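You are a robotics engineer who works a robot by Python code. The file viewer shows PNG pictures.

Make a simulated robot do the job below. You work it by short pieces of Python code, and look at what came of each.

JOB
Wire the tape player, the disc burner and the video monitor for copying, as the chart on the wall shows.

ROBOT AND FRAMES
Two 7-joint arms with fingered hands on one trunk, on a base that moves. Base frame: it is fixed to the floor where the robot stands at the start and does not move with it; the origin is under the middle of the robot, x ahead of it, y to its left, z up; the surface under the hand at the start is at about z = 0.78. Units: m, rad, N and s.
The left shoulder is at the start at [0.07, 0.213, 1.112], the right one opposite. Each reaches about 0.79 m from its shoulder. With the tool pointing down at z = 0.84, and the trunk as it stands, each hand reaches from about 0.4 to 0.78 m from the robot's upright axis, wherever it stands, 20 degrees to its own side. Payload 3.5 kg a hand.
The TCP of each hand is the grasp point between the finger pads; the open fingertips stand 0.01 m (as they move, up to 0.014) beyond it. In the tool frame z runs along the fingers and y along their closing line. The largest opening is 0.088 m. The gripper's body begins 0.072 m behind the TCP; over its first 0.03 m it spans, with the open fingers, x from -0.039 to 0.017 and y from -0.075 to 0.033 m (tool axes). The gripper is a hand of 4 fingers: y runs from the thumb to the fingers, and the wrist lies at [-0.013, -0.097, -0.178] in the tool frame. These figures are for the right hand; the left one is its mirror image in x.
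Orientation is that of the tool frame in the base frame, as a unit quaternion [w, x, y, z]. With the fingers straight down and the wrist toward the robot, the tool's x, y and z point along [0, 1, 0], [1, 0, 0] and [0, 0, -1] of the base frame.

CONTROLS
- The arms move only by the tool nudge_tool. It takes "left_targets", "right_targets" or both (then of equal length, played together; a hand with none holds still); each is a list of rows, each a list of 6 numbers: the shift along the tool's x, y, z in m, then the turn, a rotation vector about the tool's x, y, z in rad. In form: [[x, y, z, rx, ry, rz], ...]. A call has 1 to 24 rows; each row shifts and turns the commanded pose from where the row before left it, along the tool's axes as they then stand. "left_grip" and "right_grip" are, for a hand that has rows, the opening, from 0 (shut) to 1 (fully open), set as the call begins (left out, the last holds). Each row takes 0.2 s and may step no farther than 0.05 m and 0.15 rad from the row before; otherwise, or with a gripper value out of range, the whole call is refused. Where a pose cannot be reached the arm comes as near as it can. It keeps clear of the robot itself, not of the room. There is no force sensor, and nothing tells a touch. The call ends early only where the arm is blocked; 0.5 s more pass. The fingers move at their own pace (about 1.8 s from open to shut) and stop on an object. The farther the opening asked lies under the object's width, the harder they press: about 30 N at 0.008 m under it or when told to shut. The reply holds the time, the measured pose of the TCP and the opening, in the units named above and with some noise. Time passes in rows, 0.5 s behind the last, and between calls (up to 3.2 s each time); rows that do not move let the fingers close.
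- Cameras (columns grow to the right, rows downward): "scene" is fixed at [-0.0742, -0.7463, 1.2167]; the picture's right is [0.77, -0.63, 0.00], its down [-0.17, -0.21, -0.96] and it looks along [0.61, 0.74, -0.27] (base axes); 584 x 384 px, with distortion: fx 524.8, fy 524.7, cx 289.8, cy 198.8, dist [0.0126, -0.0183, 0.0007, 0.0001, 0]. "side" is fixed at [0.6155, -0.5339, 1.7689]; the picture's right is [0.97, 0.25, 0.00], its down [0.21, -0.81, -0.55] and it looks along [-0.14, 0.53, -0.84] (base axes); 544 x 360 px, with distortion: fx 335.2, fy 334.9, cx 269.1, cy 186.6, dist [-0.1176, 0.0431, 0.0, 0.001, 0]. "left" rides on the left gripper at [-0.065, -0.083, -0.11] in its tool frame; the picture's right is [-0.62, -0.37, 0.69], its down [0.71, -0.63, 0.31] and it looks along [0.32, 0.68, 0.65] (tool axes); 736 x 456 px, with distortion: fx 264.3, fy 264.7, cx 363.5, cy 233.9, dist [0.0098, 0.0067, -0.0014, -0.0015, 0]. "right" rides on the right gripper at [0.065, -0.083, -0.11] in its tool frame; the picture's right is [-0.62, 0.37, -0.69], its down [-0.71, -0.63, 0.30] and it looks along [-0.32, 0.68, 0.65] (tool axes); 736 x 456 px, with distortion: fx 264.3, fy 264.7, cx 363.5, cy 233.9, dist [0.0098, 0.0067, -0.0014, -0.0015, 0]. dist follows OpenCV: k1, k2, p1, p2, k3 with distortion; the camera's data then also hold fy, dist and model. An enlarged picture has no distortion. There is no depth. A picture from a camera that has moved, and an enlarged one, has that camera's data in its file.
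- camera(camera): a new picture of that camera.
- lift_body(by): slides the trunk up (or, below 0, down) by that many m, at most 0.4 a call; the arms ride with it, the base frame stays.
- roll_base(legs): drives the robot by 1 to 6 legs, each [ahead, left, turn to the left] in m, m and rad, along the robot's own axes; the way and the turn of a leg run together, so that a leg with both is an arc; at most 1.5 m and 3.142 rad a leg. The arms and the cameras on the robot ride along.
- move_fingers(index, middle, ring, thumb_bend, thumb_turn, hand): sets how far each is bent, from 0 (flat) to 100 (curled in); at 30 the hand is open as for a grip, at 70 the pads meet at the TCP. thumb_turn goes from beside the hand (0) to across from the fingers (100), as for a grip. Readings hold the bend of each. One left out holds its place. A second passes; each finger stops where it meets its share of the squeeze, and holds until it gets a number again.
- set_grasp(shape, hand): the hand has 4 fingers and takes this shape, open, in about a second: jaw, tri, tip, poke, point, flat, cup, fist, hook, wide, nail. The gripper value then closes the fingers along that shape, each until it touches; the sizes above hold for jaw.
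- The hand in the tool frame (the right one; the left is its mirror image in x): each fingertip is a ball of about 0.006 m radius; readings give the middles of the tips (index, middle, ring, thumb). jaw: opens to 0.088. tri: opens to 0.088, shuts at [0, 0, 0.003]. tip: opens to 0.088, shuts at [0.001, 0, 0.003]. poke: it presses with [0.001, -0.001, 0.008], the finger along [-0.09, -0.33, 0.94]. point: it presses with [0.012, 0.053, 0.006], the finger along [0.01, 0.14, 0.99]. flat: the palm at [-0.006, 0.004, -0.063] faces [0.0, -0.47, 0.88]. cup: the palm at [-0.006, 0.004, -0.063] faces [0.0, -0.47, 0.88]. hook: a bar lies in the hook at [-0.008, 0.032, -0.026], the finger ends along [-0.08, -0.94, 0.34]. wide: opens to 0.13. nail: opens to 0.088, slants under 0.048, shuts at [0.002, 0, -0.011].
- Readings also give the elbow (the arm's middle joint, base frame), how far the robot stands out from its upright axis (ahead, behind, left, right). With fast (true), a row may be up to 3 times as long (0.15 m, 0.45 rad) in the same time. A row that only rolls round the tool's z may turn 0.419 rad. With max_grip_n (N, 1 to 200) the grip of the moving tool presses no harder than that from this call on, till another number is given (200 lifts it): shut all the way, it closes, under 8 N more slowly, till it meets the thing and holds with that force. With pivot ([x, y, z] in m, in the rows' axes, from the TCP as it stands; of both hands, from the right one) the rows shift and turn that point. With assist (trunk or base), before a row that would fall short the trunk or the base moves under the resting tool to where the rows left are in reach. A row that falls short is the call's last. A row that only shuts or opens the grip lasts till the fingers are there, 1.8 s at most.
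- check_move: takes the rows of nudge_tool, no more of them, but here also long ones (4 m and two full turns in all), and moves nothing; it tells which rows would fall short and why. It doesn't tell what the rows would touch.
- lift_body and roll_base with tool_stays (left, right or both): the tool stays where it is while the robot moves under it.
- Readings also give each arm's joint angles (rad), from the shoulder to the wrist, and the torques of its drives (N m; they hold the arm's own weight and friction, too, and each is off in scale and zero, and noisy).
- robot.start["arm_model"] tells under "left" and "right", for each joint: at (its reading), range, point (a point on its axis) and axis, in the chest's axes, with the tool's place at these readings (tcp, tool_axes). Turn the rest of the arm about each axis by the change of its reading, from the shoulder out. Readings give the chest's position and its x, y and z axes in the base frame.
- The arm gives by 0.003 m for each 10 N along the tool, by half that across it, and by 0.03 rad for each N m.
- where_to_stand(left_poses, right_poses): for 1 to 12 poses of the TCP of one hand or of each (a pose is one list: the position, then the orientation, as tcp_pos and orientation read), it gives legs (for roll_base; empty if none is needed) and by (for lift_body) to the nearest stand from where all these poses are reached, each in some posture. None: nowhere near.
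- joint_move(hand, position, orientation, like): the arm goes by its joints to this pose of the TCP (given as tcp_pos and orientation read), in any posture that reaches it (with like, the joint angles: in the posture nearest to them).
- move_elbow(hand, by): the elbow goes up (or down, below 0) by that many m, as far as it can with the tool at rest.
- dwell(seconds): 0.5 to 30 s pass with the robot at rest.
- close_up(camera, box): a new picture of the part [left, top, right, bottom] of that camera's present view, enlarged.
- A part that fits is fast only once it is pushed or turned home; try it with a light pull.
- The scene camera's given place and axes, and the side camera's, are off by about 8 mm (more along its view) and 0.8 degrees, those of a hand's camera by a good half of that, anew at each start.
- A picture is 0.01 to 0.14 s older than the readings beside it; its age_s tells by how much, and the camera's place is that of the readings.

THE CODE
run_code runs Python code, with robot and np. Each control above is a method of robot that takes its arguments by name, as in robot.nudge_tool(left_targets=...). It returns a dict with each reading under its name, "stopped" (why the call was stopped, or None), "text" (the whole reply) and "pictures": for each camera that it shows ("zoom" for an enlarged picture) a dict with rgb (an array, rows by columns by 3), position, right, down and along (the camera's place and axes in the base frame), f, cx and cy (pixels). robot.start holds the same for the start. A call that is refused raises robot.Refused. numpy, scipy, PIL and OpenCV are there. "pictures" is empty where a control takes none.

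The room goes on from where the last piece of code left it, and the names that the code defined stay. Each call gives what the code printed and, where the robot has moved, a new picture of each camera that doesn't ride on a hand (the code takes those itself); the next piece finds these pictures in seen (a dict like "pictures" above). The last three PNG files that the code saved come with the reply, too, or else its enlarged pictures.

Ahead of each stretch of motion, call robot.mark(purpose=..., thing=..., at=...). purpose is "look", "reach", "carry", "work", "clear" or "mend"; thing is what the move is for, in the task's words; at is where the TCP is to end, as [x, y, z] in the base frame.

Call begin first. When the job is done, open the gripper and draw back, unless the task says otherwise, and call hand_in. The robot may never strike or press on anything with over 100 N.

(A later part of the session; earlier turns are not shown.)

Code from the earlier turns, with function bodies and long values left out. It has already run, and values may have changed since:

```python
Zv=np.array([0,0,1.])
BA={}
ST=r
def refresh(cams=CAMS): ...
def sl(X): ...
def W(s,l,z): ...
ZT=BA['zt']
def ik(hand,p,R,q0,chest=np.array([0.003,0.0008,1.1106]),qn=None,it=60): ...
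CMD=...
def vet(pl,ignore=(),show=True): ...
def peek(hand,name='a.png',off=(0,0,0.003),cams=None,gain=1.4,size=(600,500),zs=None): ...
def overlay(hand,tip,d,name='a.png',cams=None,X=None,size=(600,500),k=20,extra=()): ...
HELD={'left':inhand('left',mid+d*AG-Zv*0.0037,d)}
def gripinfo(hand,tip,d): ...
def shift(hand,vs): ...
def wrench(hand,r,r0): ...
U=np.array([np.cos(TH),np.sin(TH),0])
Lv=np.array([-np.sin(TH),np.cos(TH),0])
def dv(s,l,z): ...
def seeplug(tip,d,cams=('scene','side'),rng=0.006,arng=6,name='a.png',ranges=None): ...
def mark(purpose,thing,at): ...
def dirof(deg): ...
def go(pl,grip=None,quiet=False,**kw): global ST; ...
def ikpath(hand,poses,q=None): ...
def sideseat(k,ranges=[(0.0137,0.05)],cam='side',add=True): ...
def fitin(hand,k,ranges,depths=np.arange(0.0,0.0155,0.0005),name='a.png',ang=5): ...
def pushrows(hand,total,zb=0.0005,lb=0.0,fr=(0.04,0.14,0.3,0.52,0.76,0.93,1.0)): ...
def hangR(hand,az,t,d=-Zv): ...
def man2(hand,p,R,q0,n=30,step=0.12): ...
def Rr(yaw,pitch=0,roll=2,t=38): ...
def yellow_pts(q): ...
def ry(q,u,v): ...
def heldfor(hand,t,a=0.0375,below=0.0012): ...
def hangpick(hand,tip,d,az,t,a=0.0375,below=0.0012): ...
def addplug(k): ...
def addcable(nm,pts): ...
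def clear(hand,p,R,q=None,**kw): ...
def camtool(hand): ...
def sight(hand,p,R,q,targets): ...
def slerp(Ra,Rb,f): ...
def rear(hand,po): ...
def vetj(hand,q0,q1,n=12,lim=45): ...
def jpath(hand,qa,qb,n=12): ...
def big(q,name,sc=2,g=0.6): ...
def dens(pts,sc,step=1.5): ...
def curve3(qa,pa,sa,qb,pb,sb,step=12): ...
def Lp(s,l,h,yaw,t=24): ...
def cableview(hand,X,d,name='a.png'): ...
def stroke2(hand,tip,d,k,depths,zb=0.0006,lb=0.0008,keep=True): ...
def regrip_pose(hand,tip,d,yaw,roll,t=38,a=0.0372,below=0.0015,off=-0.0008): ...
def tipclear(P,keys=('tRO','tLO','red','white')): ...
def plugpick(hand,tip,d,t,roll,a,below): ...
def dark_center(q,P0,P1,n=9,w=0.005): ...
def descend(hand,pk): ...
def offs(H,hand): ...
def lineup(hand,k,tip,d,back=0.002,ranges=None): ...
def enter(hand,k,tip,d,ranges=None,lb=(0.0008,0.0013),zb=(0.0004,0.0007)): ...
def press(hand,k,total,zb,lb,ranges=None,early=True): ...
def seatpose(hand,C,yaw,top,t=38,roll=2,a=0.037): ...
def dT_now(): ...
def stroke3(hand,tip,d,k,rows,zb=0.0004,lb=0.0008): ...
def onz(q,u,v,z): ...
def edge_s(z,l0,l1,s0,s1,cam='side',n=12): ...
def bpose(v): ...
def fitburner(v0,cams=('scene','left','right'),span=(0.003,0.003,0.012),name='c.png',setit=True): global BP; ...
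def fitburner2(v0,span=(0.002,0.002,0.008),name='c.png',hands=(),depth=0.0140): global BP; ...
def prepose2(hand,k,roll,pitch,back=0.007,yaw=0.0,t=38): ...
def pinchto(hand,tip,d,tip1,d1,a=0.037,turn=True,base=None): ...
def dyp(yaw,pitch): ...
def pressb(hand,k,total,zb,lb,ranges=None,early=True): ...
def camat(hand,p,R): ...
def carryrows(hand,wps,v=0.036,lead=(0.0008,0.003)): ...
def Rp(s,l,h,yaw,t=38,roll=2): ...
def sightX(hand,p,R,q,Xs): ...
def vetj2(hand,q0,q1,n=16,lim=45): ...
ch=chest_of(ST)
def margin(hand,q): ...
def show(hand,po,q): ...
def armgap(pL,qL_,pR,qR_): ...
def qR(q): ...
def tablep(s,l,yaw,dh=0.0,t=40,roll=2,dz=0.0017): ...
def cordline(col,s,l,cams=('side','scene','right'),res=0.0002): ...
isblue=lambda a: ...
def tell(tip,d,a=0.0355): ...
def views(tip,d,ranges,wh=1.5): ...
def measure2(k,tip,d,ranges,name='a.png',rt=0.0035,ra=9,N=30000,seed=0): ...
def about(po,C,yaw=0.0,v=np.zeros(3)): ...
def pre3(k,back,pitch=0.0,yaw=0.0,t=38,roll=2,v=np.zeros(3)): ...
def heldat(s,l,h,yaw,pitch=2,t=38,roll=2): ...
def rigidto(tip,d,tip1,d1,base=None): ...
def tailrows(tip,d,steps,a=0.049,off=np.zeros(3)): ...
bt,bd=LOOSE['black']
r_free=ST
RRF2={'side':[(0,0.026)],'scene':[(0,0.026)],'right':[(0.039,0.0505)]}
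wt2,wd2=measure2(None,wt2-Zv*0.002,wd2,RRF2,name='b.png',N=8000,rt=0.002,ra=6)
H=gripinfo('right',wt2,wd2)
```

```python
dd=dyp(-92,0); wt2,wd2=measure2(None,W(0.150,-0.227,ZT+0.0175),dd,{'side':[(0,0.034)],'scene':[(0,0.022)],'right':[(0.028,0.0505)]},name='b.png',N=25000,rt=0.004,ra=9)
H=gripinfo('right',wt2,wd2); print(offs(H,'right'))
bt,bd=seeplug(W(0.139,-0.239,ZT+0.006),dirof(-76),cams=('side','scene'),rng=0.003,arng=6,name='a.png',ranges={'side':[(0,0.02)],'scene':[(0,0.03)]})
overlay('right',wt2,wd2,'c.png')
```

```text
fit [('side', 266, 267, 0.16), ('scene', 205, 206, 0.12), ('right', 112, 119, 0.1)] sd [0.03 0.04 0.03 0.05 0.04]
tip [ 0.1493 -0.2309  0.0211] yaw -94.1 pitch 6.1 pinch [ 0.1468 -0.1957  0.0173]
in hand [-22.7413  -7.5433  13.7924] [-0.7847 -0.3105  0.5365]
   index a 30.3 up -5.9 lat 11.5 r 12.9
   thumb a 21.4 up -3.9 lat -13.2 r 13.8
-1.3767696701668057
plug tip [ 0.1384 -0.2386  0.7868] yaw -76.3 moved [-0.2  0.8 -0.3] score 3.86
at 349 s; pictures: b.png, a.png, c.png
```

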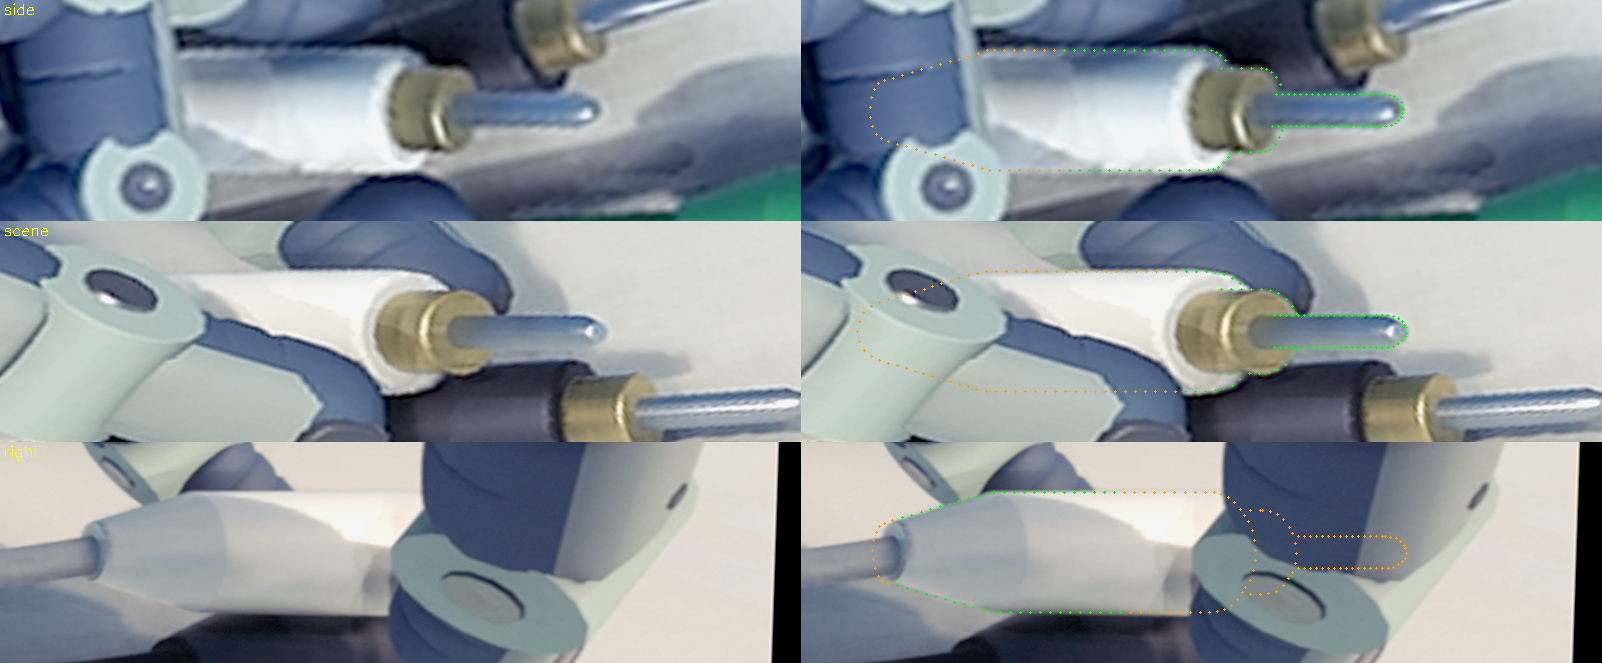

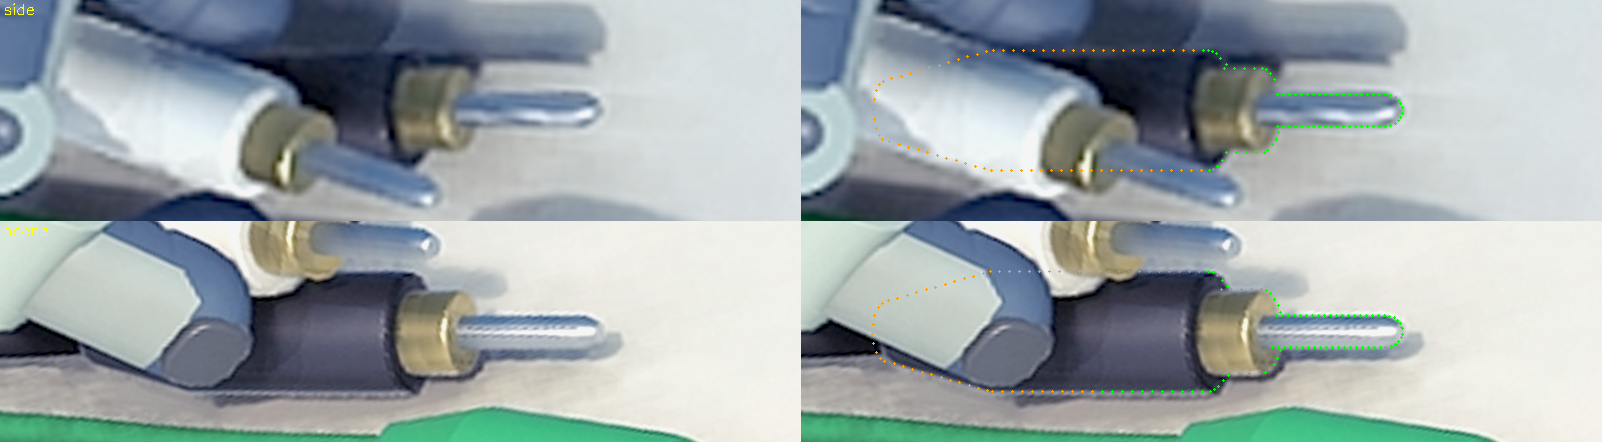

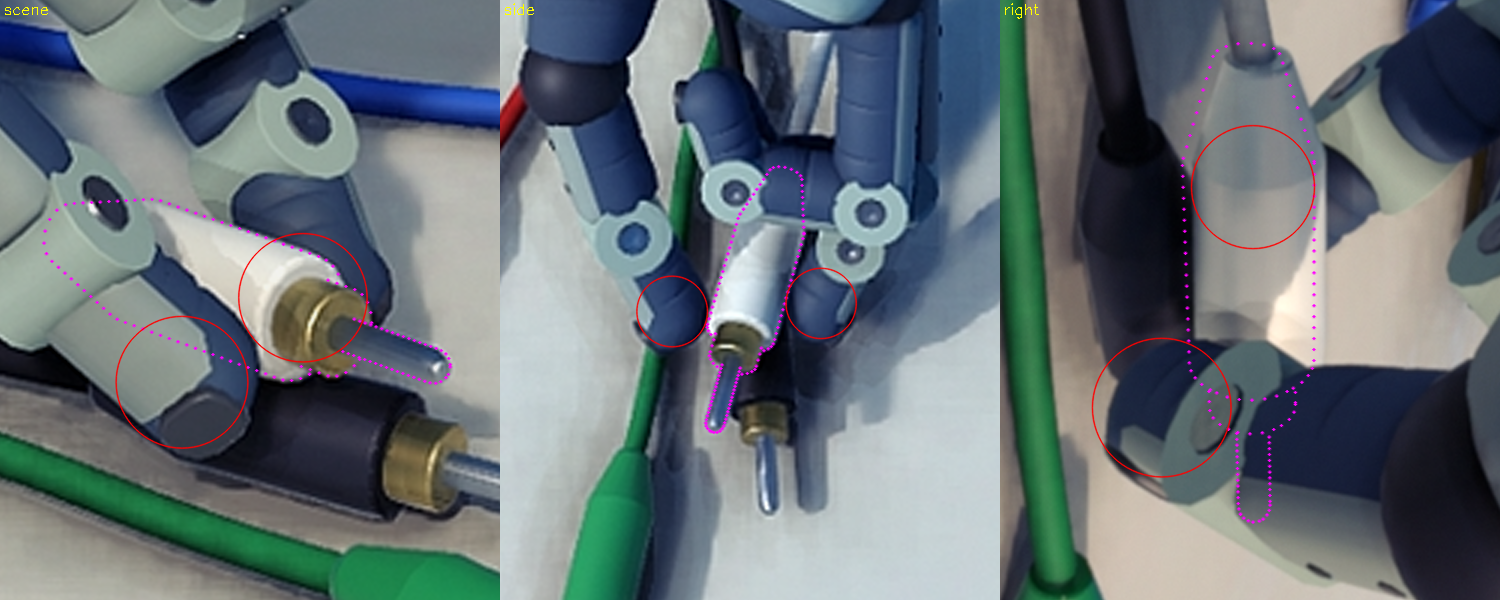

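```python
pa,Ra=camtool('right'); mid=pa+Ra@np.array([0.0003,-0.0003,0.0035]); G=wt2-wd2*0.0335-Zv*0.0036; mv=G-mid; print(sl(mid)-[0,0,ZT],sl(G)-[0,0,ZT])
c0=tuple(CMD['right']); pl={'right':[about(c0,mid,-13*f,mv*f) for f in (0.25,0.75,1.0)]}; vet(pl); show('right',pl['right'][-1],ikpath('right',pl['right']))
```

```text
[ 0.1484 -0.2057  0.0139] [ 0.147  -0.1977  0.0139]
right 3 rows; ikerr 0.0000 q [ 1.89 -0.2   0.67  1.82  1.33  0.39  0.09] {'table': (10, 0, 0)} | ['every row is in reach']
  q [ 1.89 -0.2   0.67  1.82  1.33  0.39  0.09] marg 0.14 elbow [ 0.273 -0.176  1.183] {'table': (11, 0)}
at 349 s; pictures: scene, side, 5810_zoom.png, 5811_zoom.png, 5812_zoom.png
```

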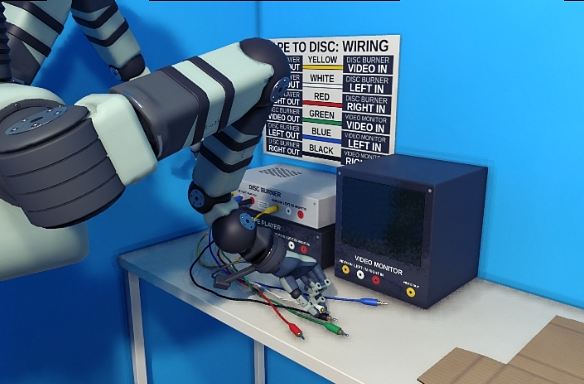

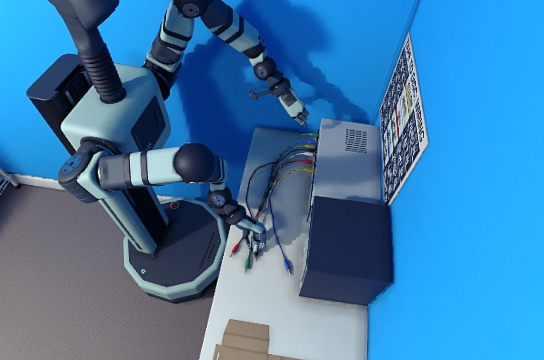

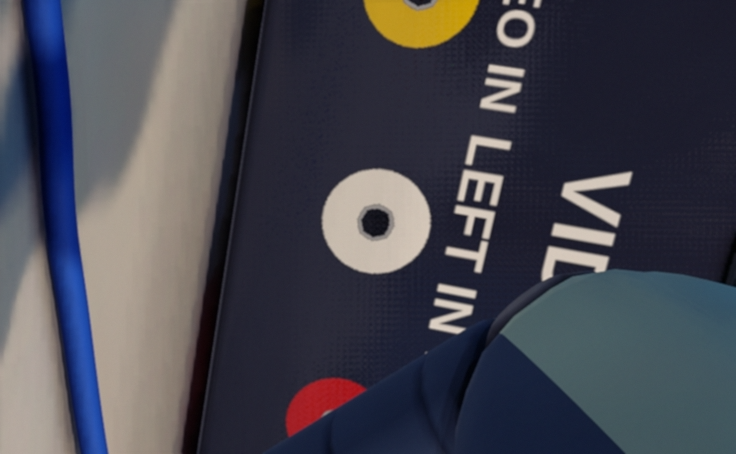

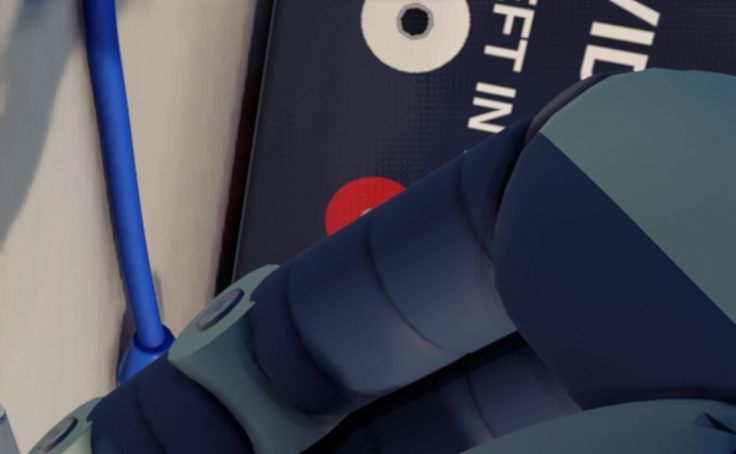

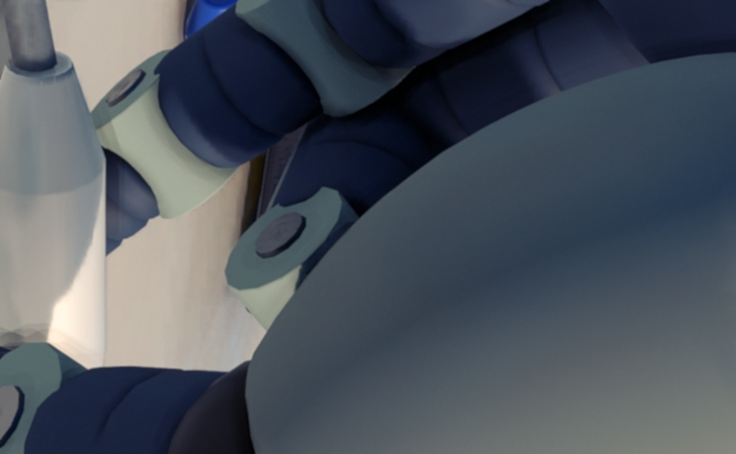

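```python
pl={'right':[about(c0,mid,-9.5*min(1,f*1.2),mv*f+dv(-0.0005,0,0)) for f in (0.25,0.75,1.0)]}
go(pl); refresh()
wt2,wd2=measure2(None,wt2,wd2,{'side':[(0,0.034)],'scene':[(0,0.022)],'right':[(0.036,0.0505)]},name='b.png',N=25000,rt=0.005,ra=10)
H=gripinfo('right',wt2,wd2); print(offs(H,'right'))
overlay('right',wt2,wd2,'c.png')
```

```text
right slz [ 0.1452 -0.196   0.7991] dev mm [ 0.1 -1.1  0.4] rot [-0.004 -0.003 -0.003] gap 0.0104 idx [0.0002 0.0126 0.0035] th [-0.0004 -0.0135  0.0032] 
   q [1.929, -0.222, 0.634, 1.88, 1.276, 0.417, 0.099] elbow [ 0.277 -0.167  1.191] tq [11.91, 1.17, 2.29, -1.27, 0.87, 0.27, -0.01]
clock 349.8 chest [0.0024, 0.0013, 1.1109] stopped None
fit [('side', 255, 265, 0.12), ('scene', 207, 209, 0.13), ('right', 77, 82, 0.06)] sd [0.03 0.04 0.04 0.05 0.04]
tip [ 0.1469 -0.2305  0.0206] yaw -93.6 pitch 4.9 pinch [ 0.1447 -0.1952  0.0176]
in hand [-28.4939  -5.013   19.4925] [-0.8063 -0.1355  0.5758]
   index a 34.7 up -3.7 lat 13.0 r 13.5
   thumb a 30.9 up -3.1 lat -12.8 r 13.2
-0.6888637334207353
at 350 s; pictures: scene, side, b.png, c.png
```

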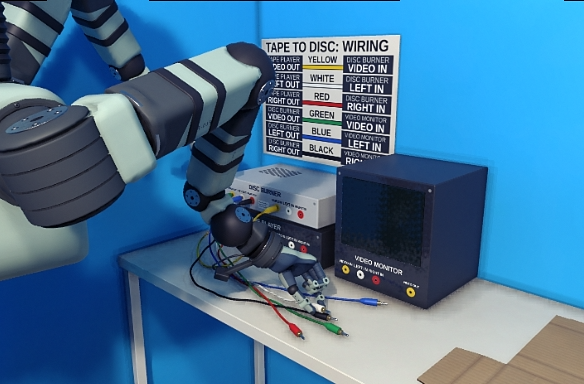

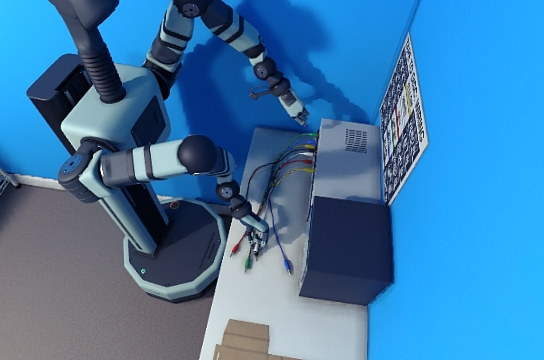

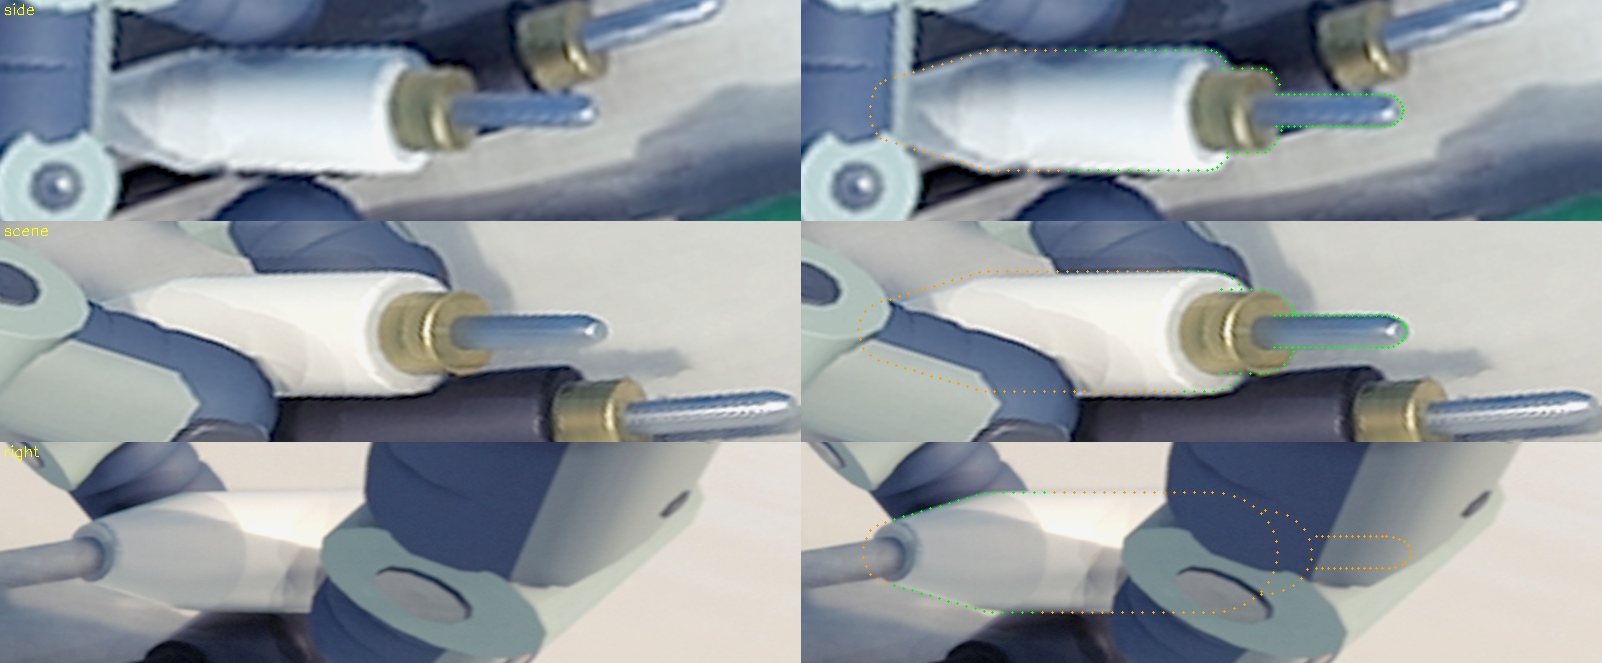

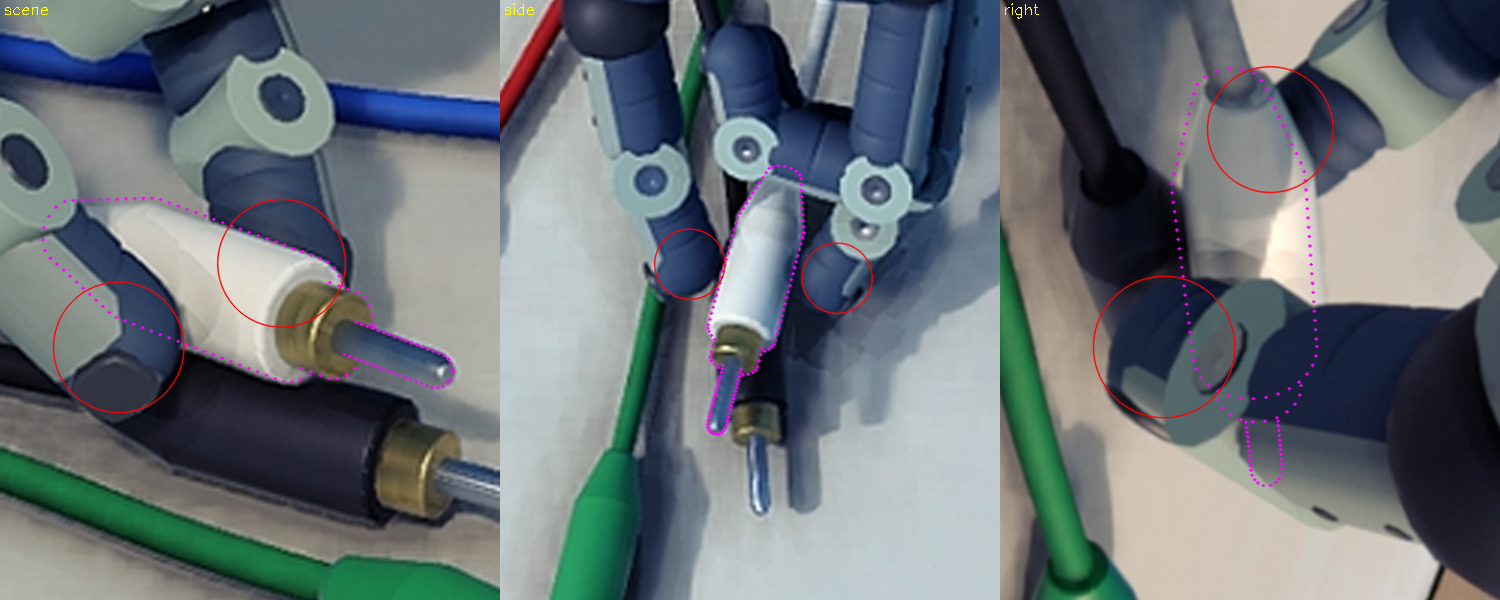

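```python
go(shift('right',[-wd2*np.array([1,1,0])*0.0011]),grip={'right':0.0},max_grip_n=6); refresh()
wt2,wd2=measure2(None,wt2,dyp(-89,4),RRF2,name='b.png',N=14000,rt=0.003,ra=8)
H=gripinfo('right',wt2,wd2); print(offs(H,'right'))
```

```text
right slz [ 0.145  -0.1951  0.8   ] dev mm [-0.1 -1.3  1.3] rot [-0.005 -0.003  0.   ] gap 0.0038 idx [0.0006 0.0089 0.004 ] th [-0.0001 -0.0119  0.0027] 
   q [1.929, -0.223, 0.637, 1.881, 1.278, 0.415, 0.101] elbow [ 0.277 -0.167  1.191] tq [11.95, 0.97, 1.88, -1.14, 0.89, 0.23, 0.0]
clock 350.4 chest [0.0024, 0.0014, 1.1109] stopped None
fit [('side', 222, 223, 0.18), ('scene', 225, 226, 0.1), ('right', 68, 69, 0.04)] sd [0.03 0.04 0.04 0.05 0.04]
tip [ 0.1455 -0.2296  0.0213] yaw -87.5 pitch 3.6 pinch [ 0.1471 -0.1942  0.0191]
in hand [-28.8817  -3.2102  19.0748] [-0.8022 -0.0289  0.5963]
   index a 33.0 up -5.5 lat 11.2 r 12.4
   thumb a 32.6 up -4.0 lat -9.6 r 10.4
-1.9204881089232313
at 351 s; pictures: scene, side, b.png
```

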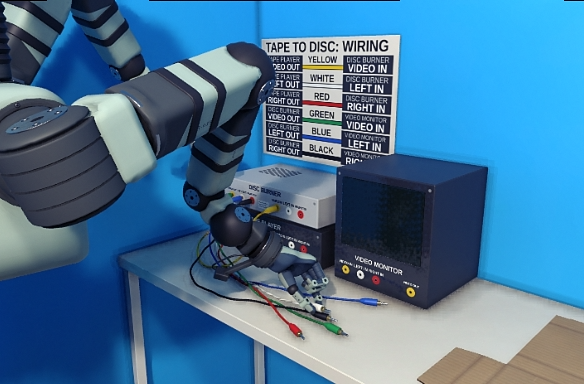

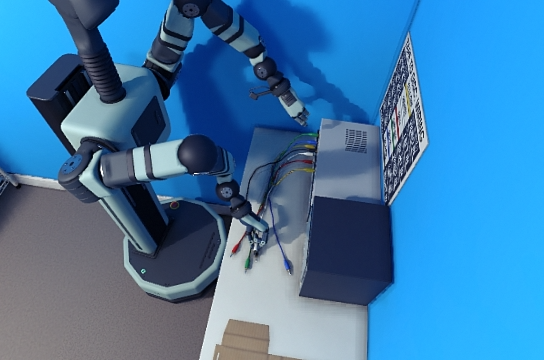

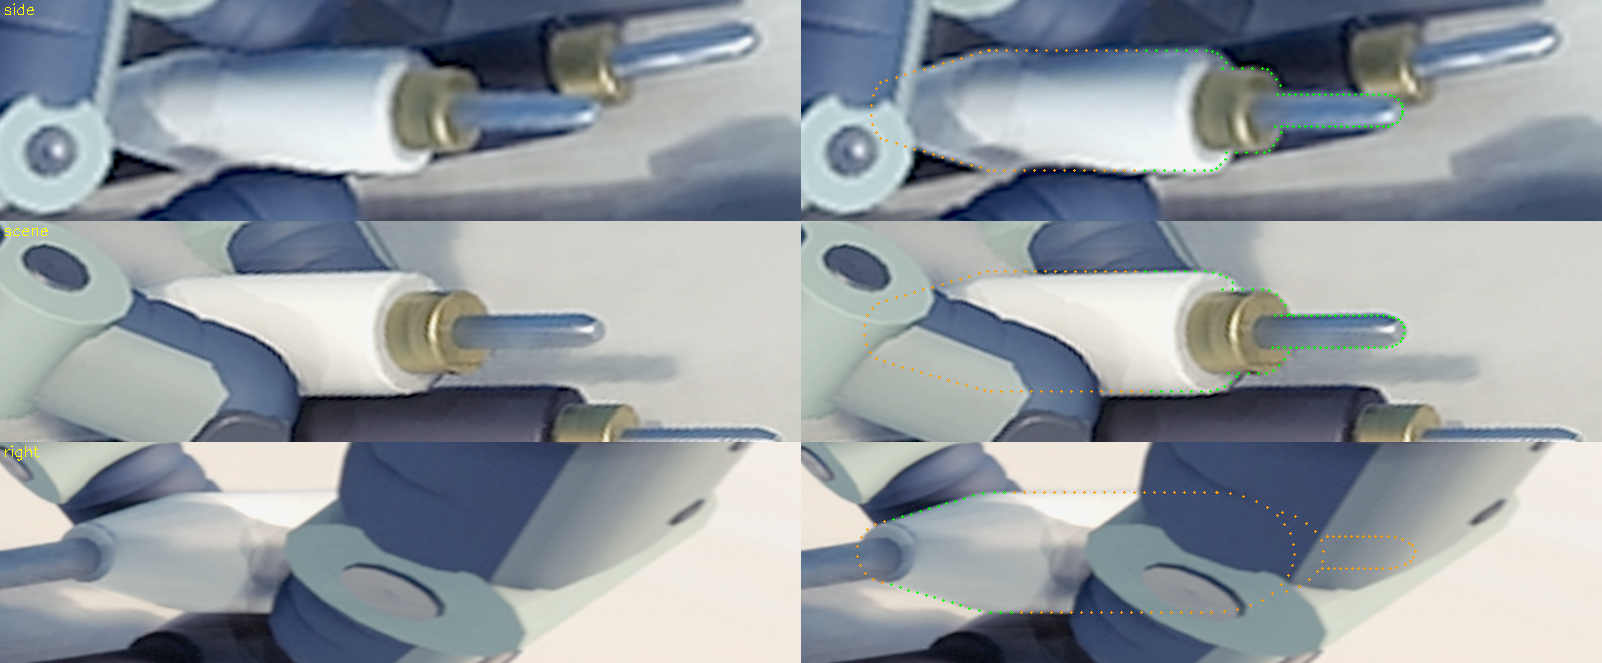

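```python
HELD['right']=H
po=pre3('bLI',0.008,pitch=3.5,yaw=-1,t=36.6)
wps=[heldat(0.132,-0.218,0.045,-78,3.5,36.6),heldat(0.09,-0.17,0.085,-52,3.5,36.6),heldat(0.04,-0.075,0.112,-20,3.5,36.6),heldat(0.014,-0.004,0.1155,-3,3.5,36.6),po]
pl=carryrows('right',wps,v=0.034); vet(pl); qe=ikpath('right',pl['right']); show('right',po,qe)
print(armgap(CMD['left'],np.array(ST['left_joint angles']),po,qe), sight('right',*po,qe,['bLI']))
pin=pre3('bLI',-0.014,pitch=3.5,yaw=-1,t=36.6,v=Zv*0.002); show('right',pin,ik('right',*pin,qe,ch)[0])
```

```text
right 20 rows; ikerr 0.0001 q [ 2.08  0.02  0.64  1.63 -0.05  0.12 -1.8 ] {'tape': (34, 0, 19), 'burner': (34, 9, 19), 'table': (11, 0, 0), 'bVI': (8, 2, 19), 'yellow': (1, 2, 19)} | ['every row is in reach']
  q [ 2.08  0.02  0.64  1.63 -0.05  0.12 -1.8 ] marg 0.43 elbow [ 0.289 -0.24   1.237] {'bVI': (8, 2), 'yellow': (1, 2)}
(95, (np.int64(3), np.int64(13))) {'scbLI': -2, 'sibLI': 15}
  q [ 2.04  0.    0.64  1.52 -0.05  0.05 -1.81] marg 0.4 elbow [ 0.284 -0.234  1.227] {'tape': (19, 0), 'burner': (12, 9), 'bVI': (-1, 2), 'yellow': (5, 2)}
at 351 s; pictures: scene, side
```

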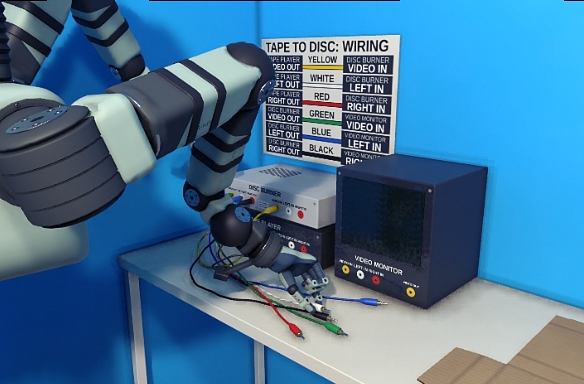

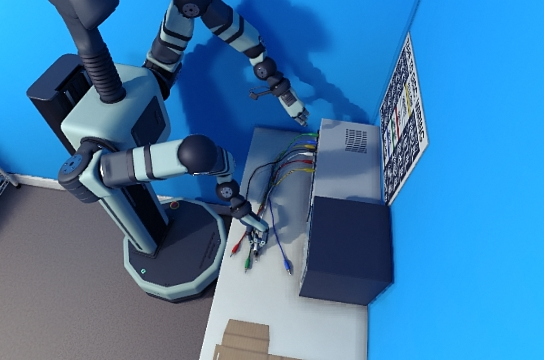

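```python
mark('carry','white plug to the disc burner LEFT IN',po[0])
go(pl,grip={'right':0.0},max_grip_n=10); r_free=ST; refresh()
p_,R_=camtool('right'); print(sl(p_)-sl(CMD['right'][0]))
RRS={'side':[(0,0.024)],'scene':[(0,0.024),(0.044,0.0512)],'right':[(0.039,0.0505)]}
wt2,wd2=measure2('bLI',p_+R_@H[0],R_@H[1],RRS,name='b.png',N=20000,rt=0.004,ra=12)
H=gripinfo('right',wt2,wd2); print(offs(H,'right'))
peek('right','c.png',off=(-0.008,0,0),cams=('scene','side'),size=(700,750))
```

```text
right slz [0.041  0.0196 0.8889] dev mm [ 2.2  0.4 -1.8] rot [-0.001  0.002  0.002] gap 0.0053 idx [0.0004 0.0089 0.004 ] th [-0.0003 -0.0099  0.0018] 
   q [2.098, 0.01, 0.621, 1.648, -0.072, 0.133, -1.789] elbow [ 0.292 -0.234  1.24 ] tq [14.33, 1.7, 3.75, -3.04, -0.95, 0.35, -0.06]
clock 355.1 chest [0.0027, 0.0012, 1.1107] stopped None
[ 0.0017 -0.0003 -0.0023]
fit [('side', 206, 206, 0.17), ('scene', 196, 257, 0.1), ('right', 69, 69, 0.05)] sd [0.04 0.05 0.04 0.05 0.04]
tip vs bLI (s,l,z) mm [ 8.99  2.35 -1.12] yaw/pitch deg [0.4 5.1]
in hand [-30.3307  -0.8109  18.498 ] [-0.8213 -0.0094  0.5705]
   index a 33.6 up -5.6 lat 9.4 r 11.0
   thumb a 34.1 up -3.4 lat -9.4 r 10.0
-2.1104553034057267
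at 355 s; pictures: scene, side, b.png, c.png
```

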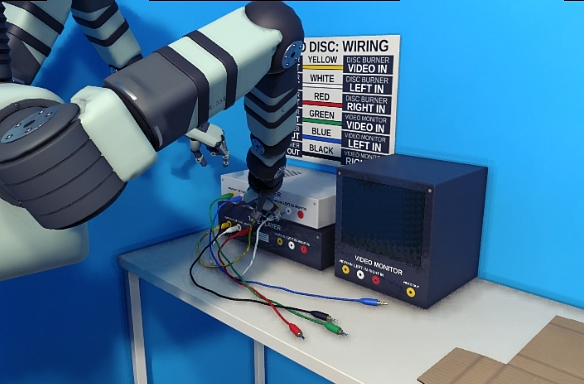

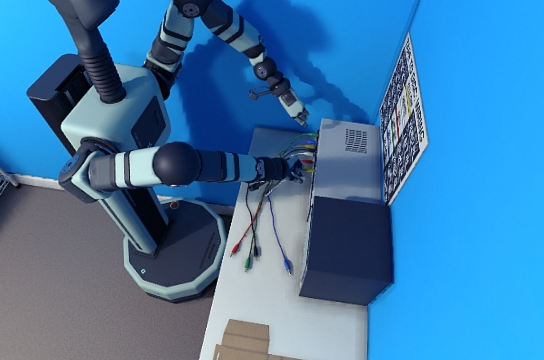

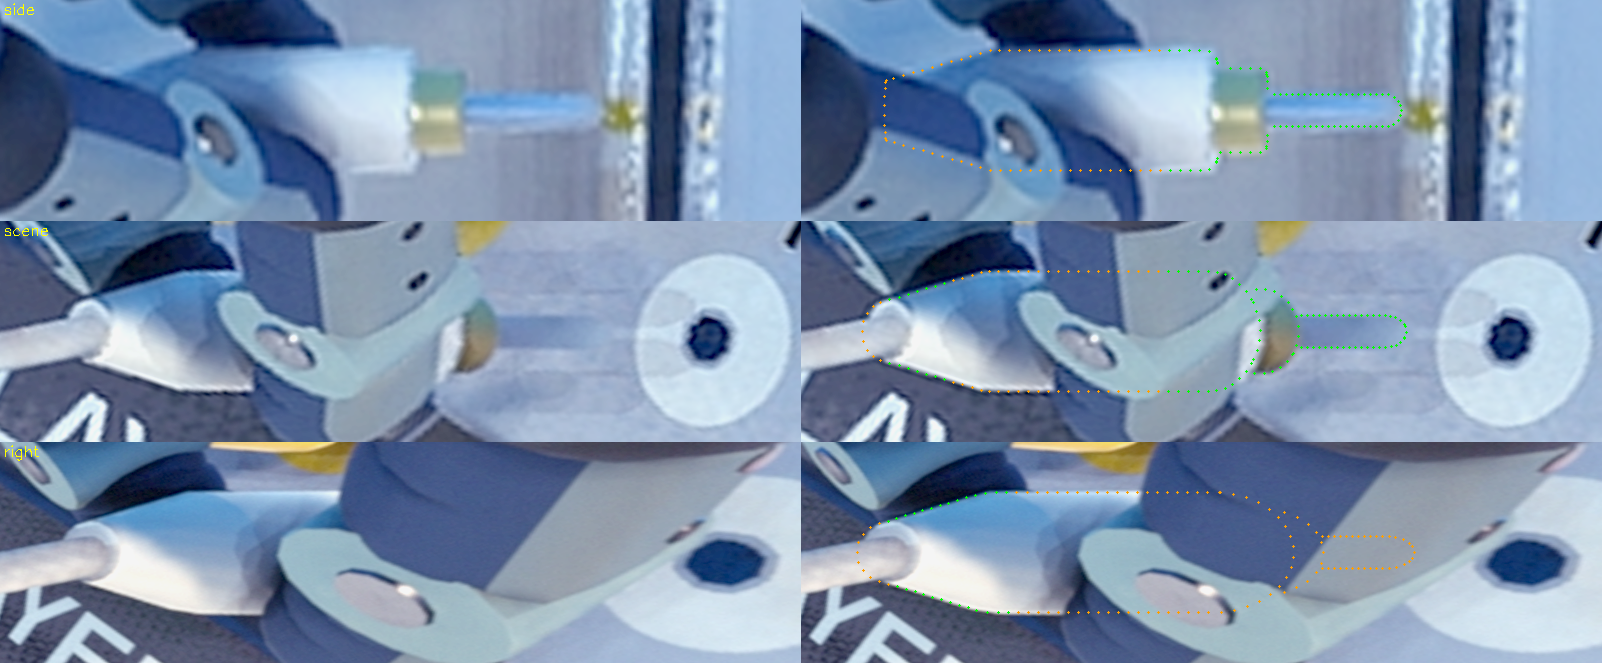

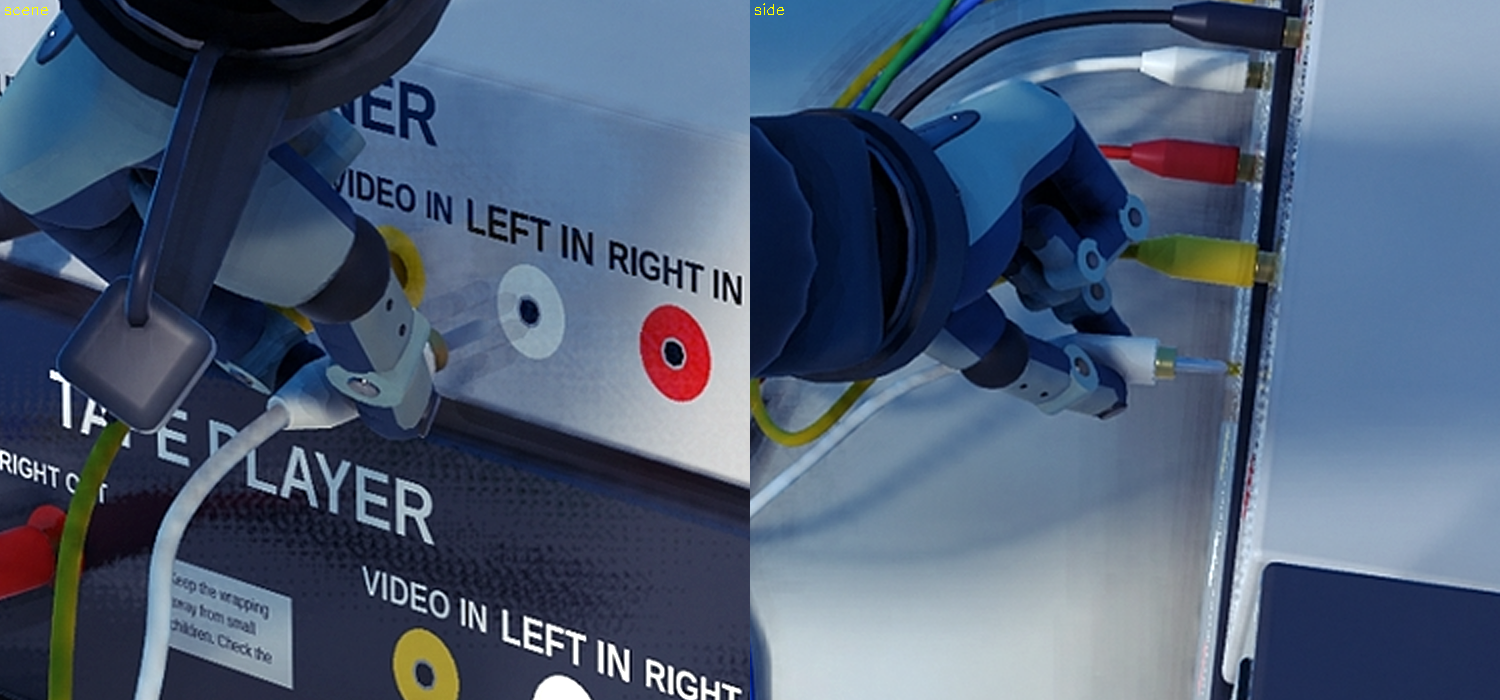

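```python
HELD['right']=H
def inrows(k,tip,d,steps,a=0.034,off=np.zeros(3)):
    S=BA['sock'][k]; return {'right':[pinchto('right',tip,d,S+off+dyp(y,p)*dep,dyp(y,p),a=a,turn=False) for dep,y,p in steps]}
def angs(d): return np.degrees(np.arctan2(d@Lv,d@U)),np.degrees(np.arcsin(d[2]))
y_,p_=angs(wd2); pl=inrows('bLI',wt2,wd2,[(-0.0065,y_,p_),(-0.003,y_,p_),(-0.0015,y_,p_)])
mark('work','white plug into the disc burner LEFT IN',pl['right'][-1][0]+U*0.015)
go(pl); r_free=ST; refresh()
wt2,wd2=measure2('bLI',BA['sock']['bLI']-wd2*0.0015,wd2,RRS,name='b.png',N=8000,rt=0.002,ra=4)
```

```text
right slz [0.0322 0.0177 0.8911] dev mm [ 0.8  0.9 -0.6] rot [-0.001  0.002  0.002] gap 0.0054 idx [0.0004 0.0089 0.004 ] th [ 0.0011 -0.0104  0.0017] 
   q [2.089, 0.009, 0.616, 1.611, -0.075, 0.106, -1.791] elbow [ 0.288 -0.235  1.237] tq [13.61, 0.95, 3.58, -3.84, -1.01, 0.26, -0.01]
clock 356.1 chest [0.0027, 0.0013, 1.1107] stopped None
fit [('side', 198, 206, 0.21), ('scene', 202, 259, 0.15), ('right', 70, 70, 0.05)] sd [0.04 0.05 0.04 0.07 0.05]
tip vs bLI (s,l,z) mm [ 1.33 -1.99 -0.46] yaw/pitch deg [-3.7  4.7]
at 356 s; pictures: scene, side, b.png
```

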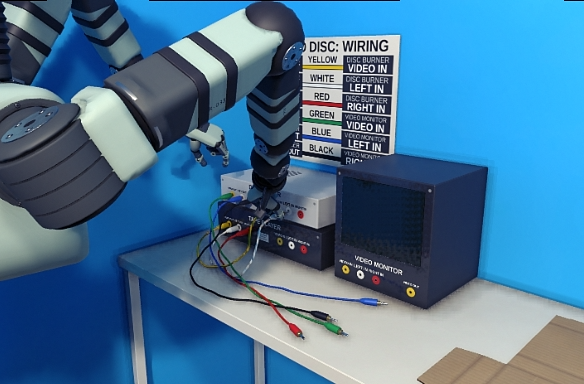

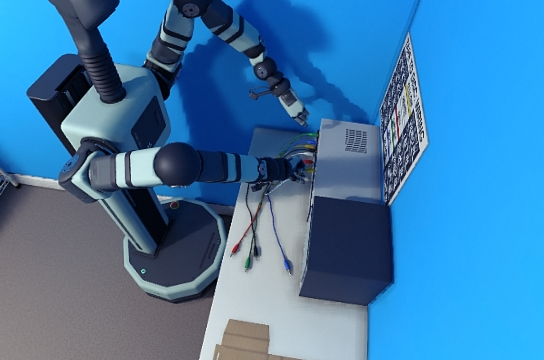

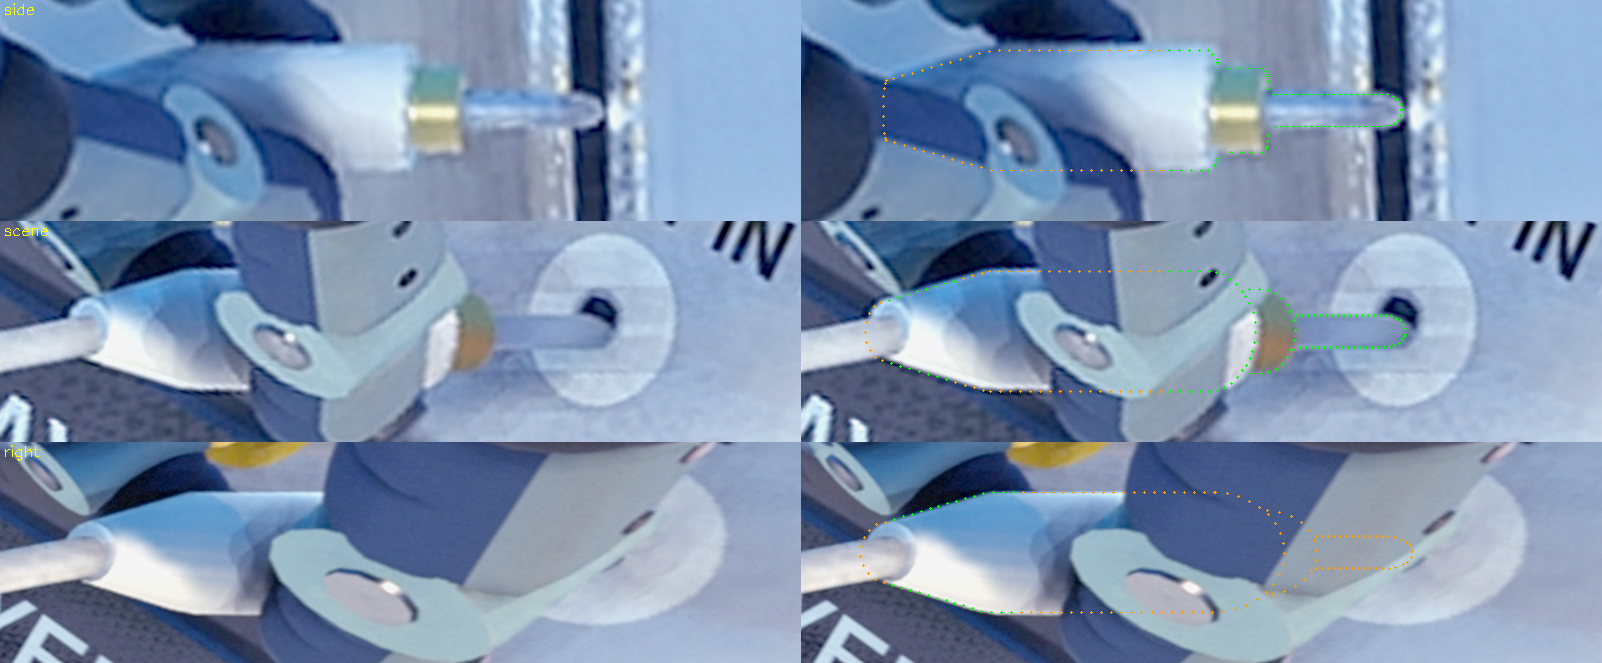

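```python
y_,p_=angs(wd2); pl=inrows('bLI',wt2,wd2,[(-0.0014,y_,p_),(-0.001,y_,p_),(0.0012,y_,p_),(0.0034,y_+0.6,p_-0.8)],off=dv(0,-0.0002,0.0001))
go(pl); print(wrench('right',ST,r_free)); refresh()
RRE={'side':[(0.008,0.024)],'scene':[(0.006,0.02),(0.044,0.0512)],'right':[(0.039,0.0505)]}
wt2,wd2=measure2('bLI',BA['sock']['bLI']+wd2*0.003,wd2,RRE,name='b.png',N=12000,rt=0.003,ra=6)
H=gripinfo('right',wt2,wd2); print(offs(H,'right'))
```

```text
right slz [0.027  0.0194 0.8916] dev mm [ 0.4  1.4 -1.4] rot [-0.001  0.002  0.002] gap 0.0054 idx [0.0004 0.0089 0.004 ] th [ 0.0011 -0.0104  0.0017] 
   q [2.084, 0.002, 0.616, 1.588, -0.075, 0.091, -1.787] elbow [ 0.288 -0.232  1.235] tq [14.55, 2.18, 3.4, -3.86, -0.78, 0.62, -0.03]
clock 357.3 chest [0.0025, 0.0013, 1.1107] stopped None
[-0.1  2.  -2. ]
fit [('side', 130, 131, 0.19), ('scene', 133, 172, 0.13), ('right', 70, 70, 0.05)] sd [0.05 0.08 0.07 0.07 0.06]
tip vs bLI (s,l,z) mm [-2.61  0.39  0.05] yaw/pitch deg [-2.8  4.5]
in hand [-29.5714  -2.6161  18.6223] [-0.8113 -0.0645  0.581 ]
   index a 33.6 up -5.6 lat 9.4 r 10.9
   thumb a 34.2 up -4.1 lat -10.0 r 10.8
-2.0724649392530203
at 357 s; pictures: scene, side, b.png
```

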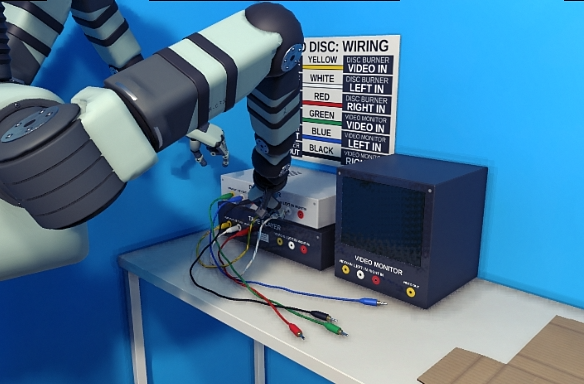

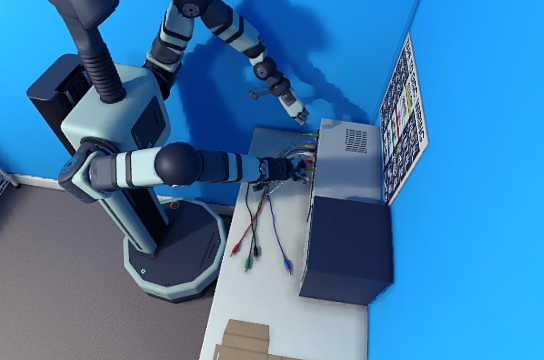

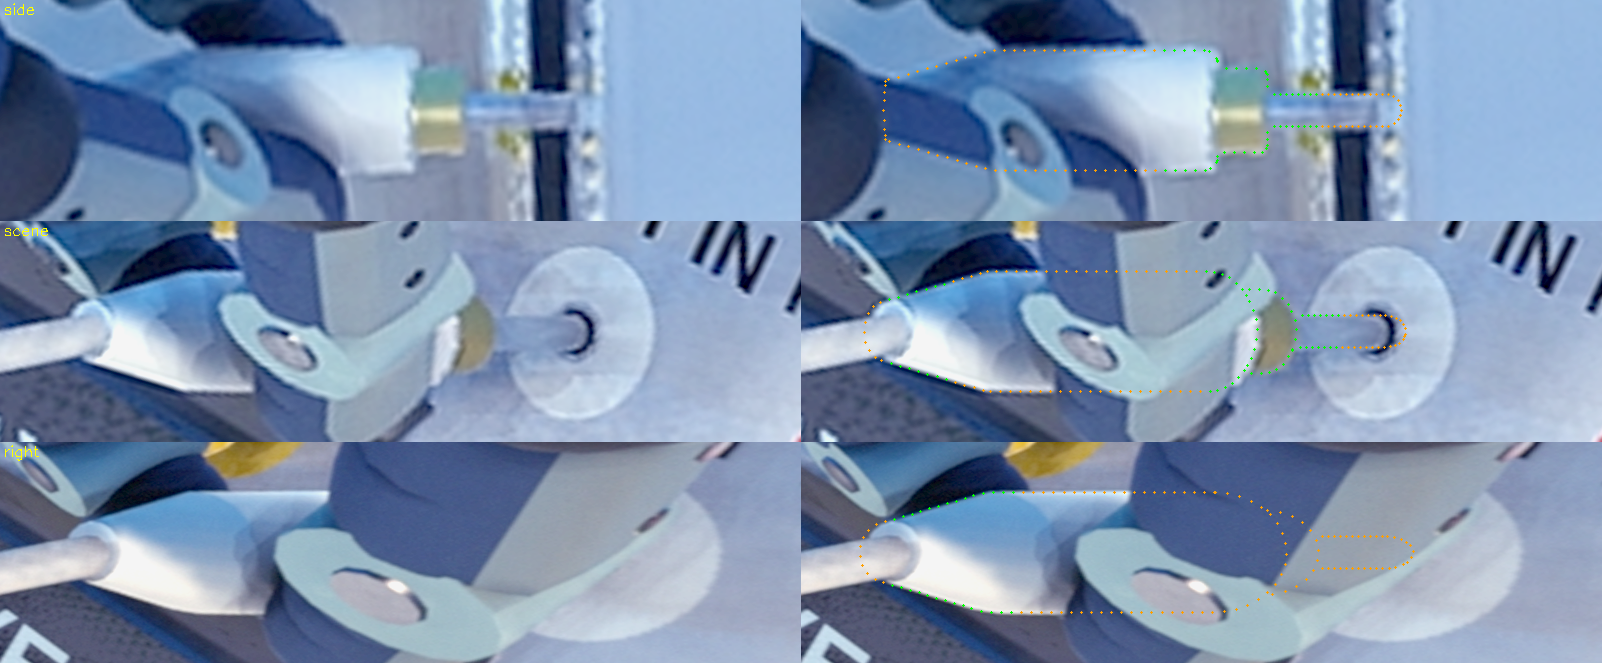

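```python
pl=inrows('bLI',wt2,wd2,[(0.004,-1.8,3.0),(0.0065,-0.6,1.4),(0.0088,0.3,0.8),(0.0098,0.8,0.8)],off=dv(0,0.0002,0))
go(pl); print(wrench('right',ST,r_free)); refresh()
RRI={'side':[(0.0135,0.025)],'scene':[(0.0135,0.019),(0.044,0.0512)],'right':[(0.039,0.0505)]}
wt2,wd2=fitin('right','bLI',RRI,name='b.png',ang=6); H=gripinfo('right',wt2,wd2); print(offs(H,'right'))
peek('right','c.png',off=(-0.008,0,0),cams=('scene','side','right'),size=(600,520))
```

```text
right slz [0.0221 0.0166 0.8929] dev mm [ 2.5  0.7 -2.3] rot [-0.001  0.002  0.002] gap 0.0067 idx [0.0025 0.0068 0.003 ] th [ 0.0011 -0.0104  0.0017] 
   q [2.082, 0.002, 0.613, 1.564, -0.079, 0.065, -1.785] elbow [ 0.288 -0.232  1.235] tq [15.51, 1.78, 4.06, -5.89, -0.78, 1.06, -0.05]
clock 358.4 chest [0.0021, 0.001, 1.1107] stopped None
[ 3.3  0.9 -1.9]
bLI depth 7.2 mm yaw 2.0 pitch -0.5 score 3.41
in hand [-26.7004  -0.0471  20.2005] [-0.7634  0.0227  0.6455]
   index a 33.2 up -5.7 lat 7.6 r 9.5
   thumb a 33.4 up -3.8 lat -9.6 r 10.3
-1.8132481934693394
at 359 s; pictures: scene, side, b.png, c.png
```

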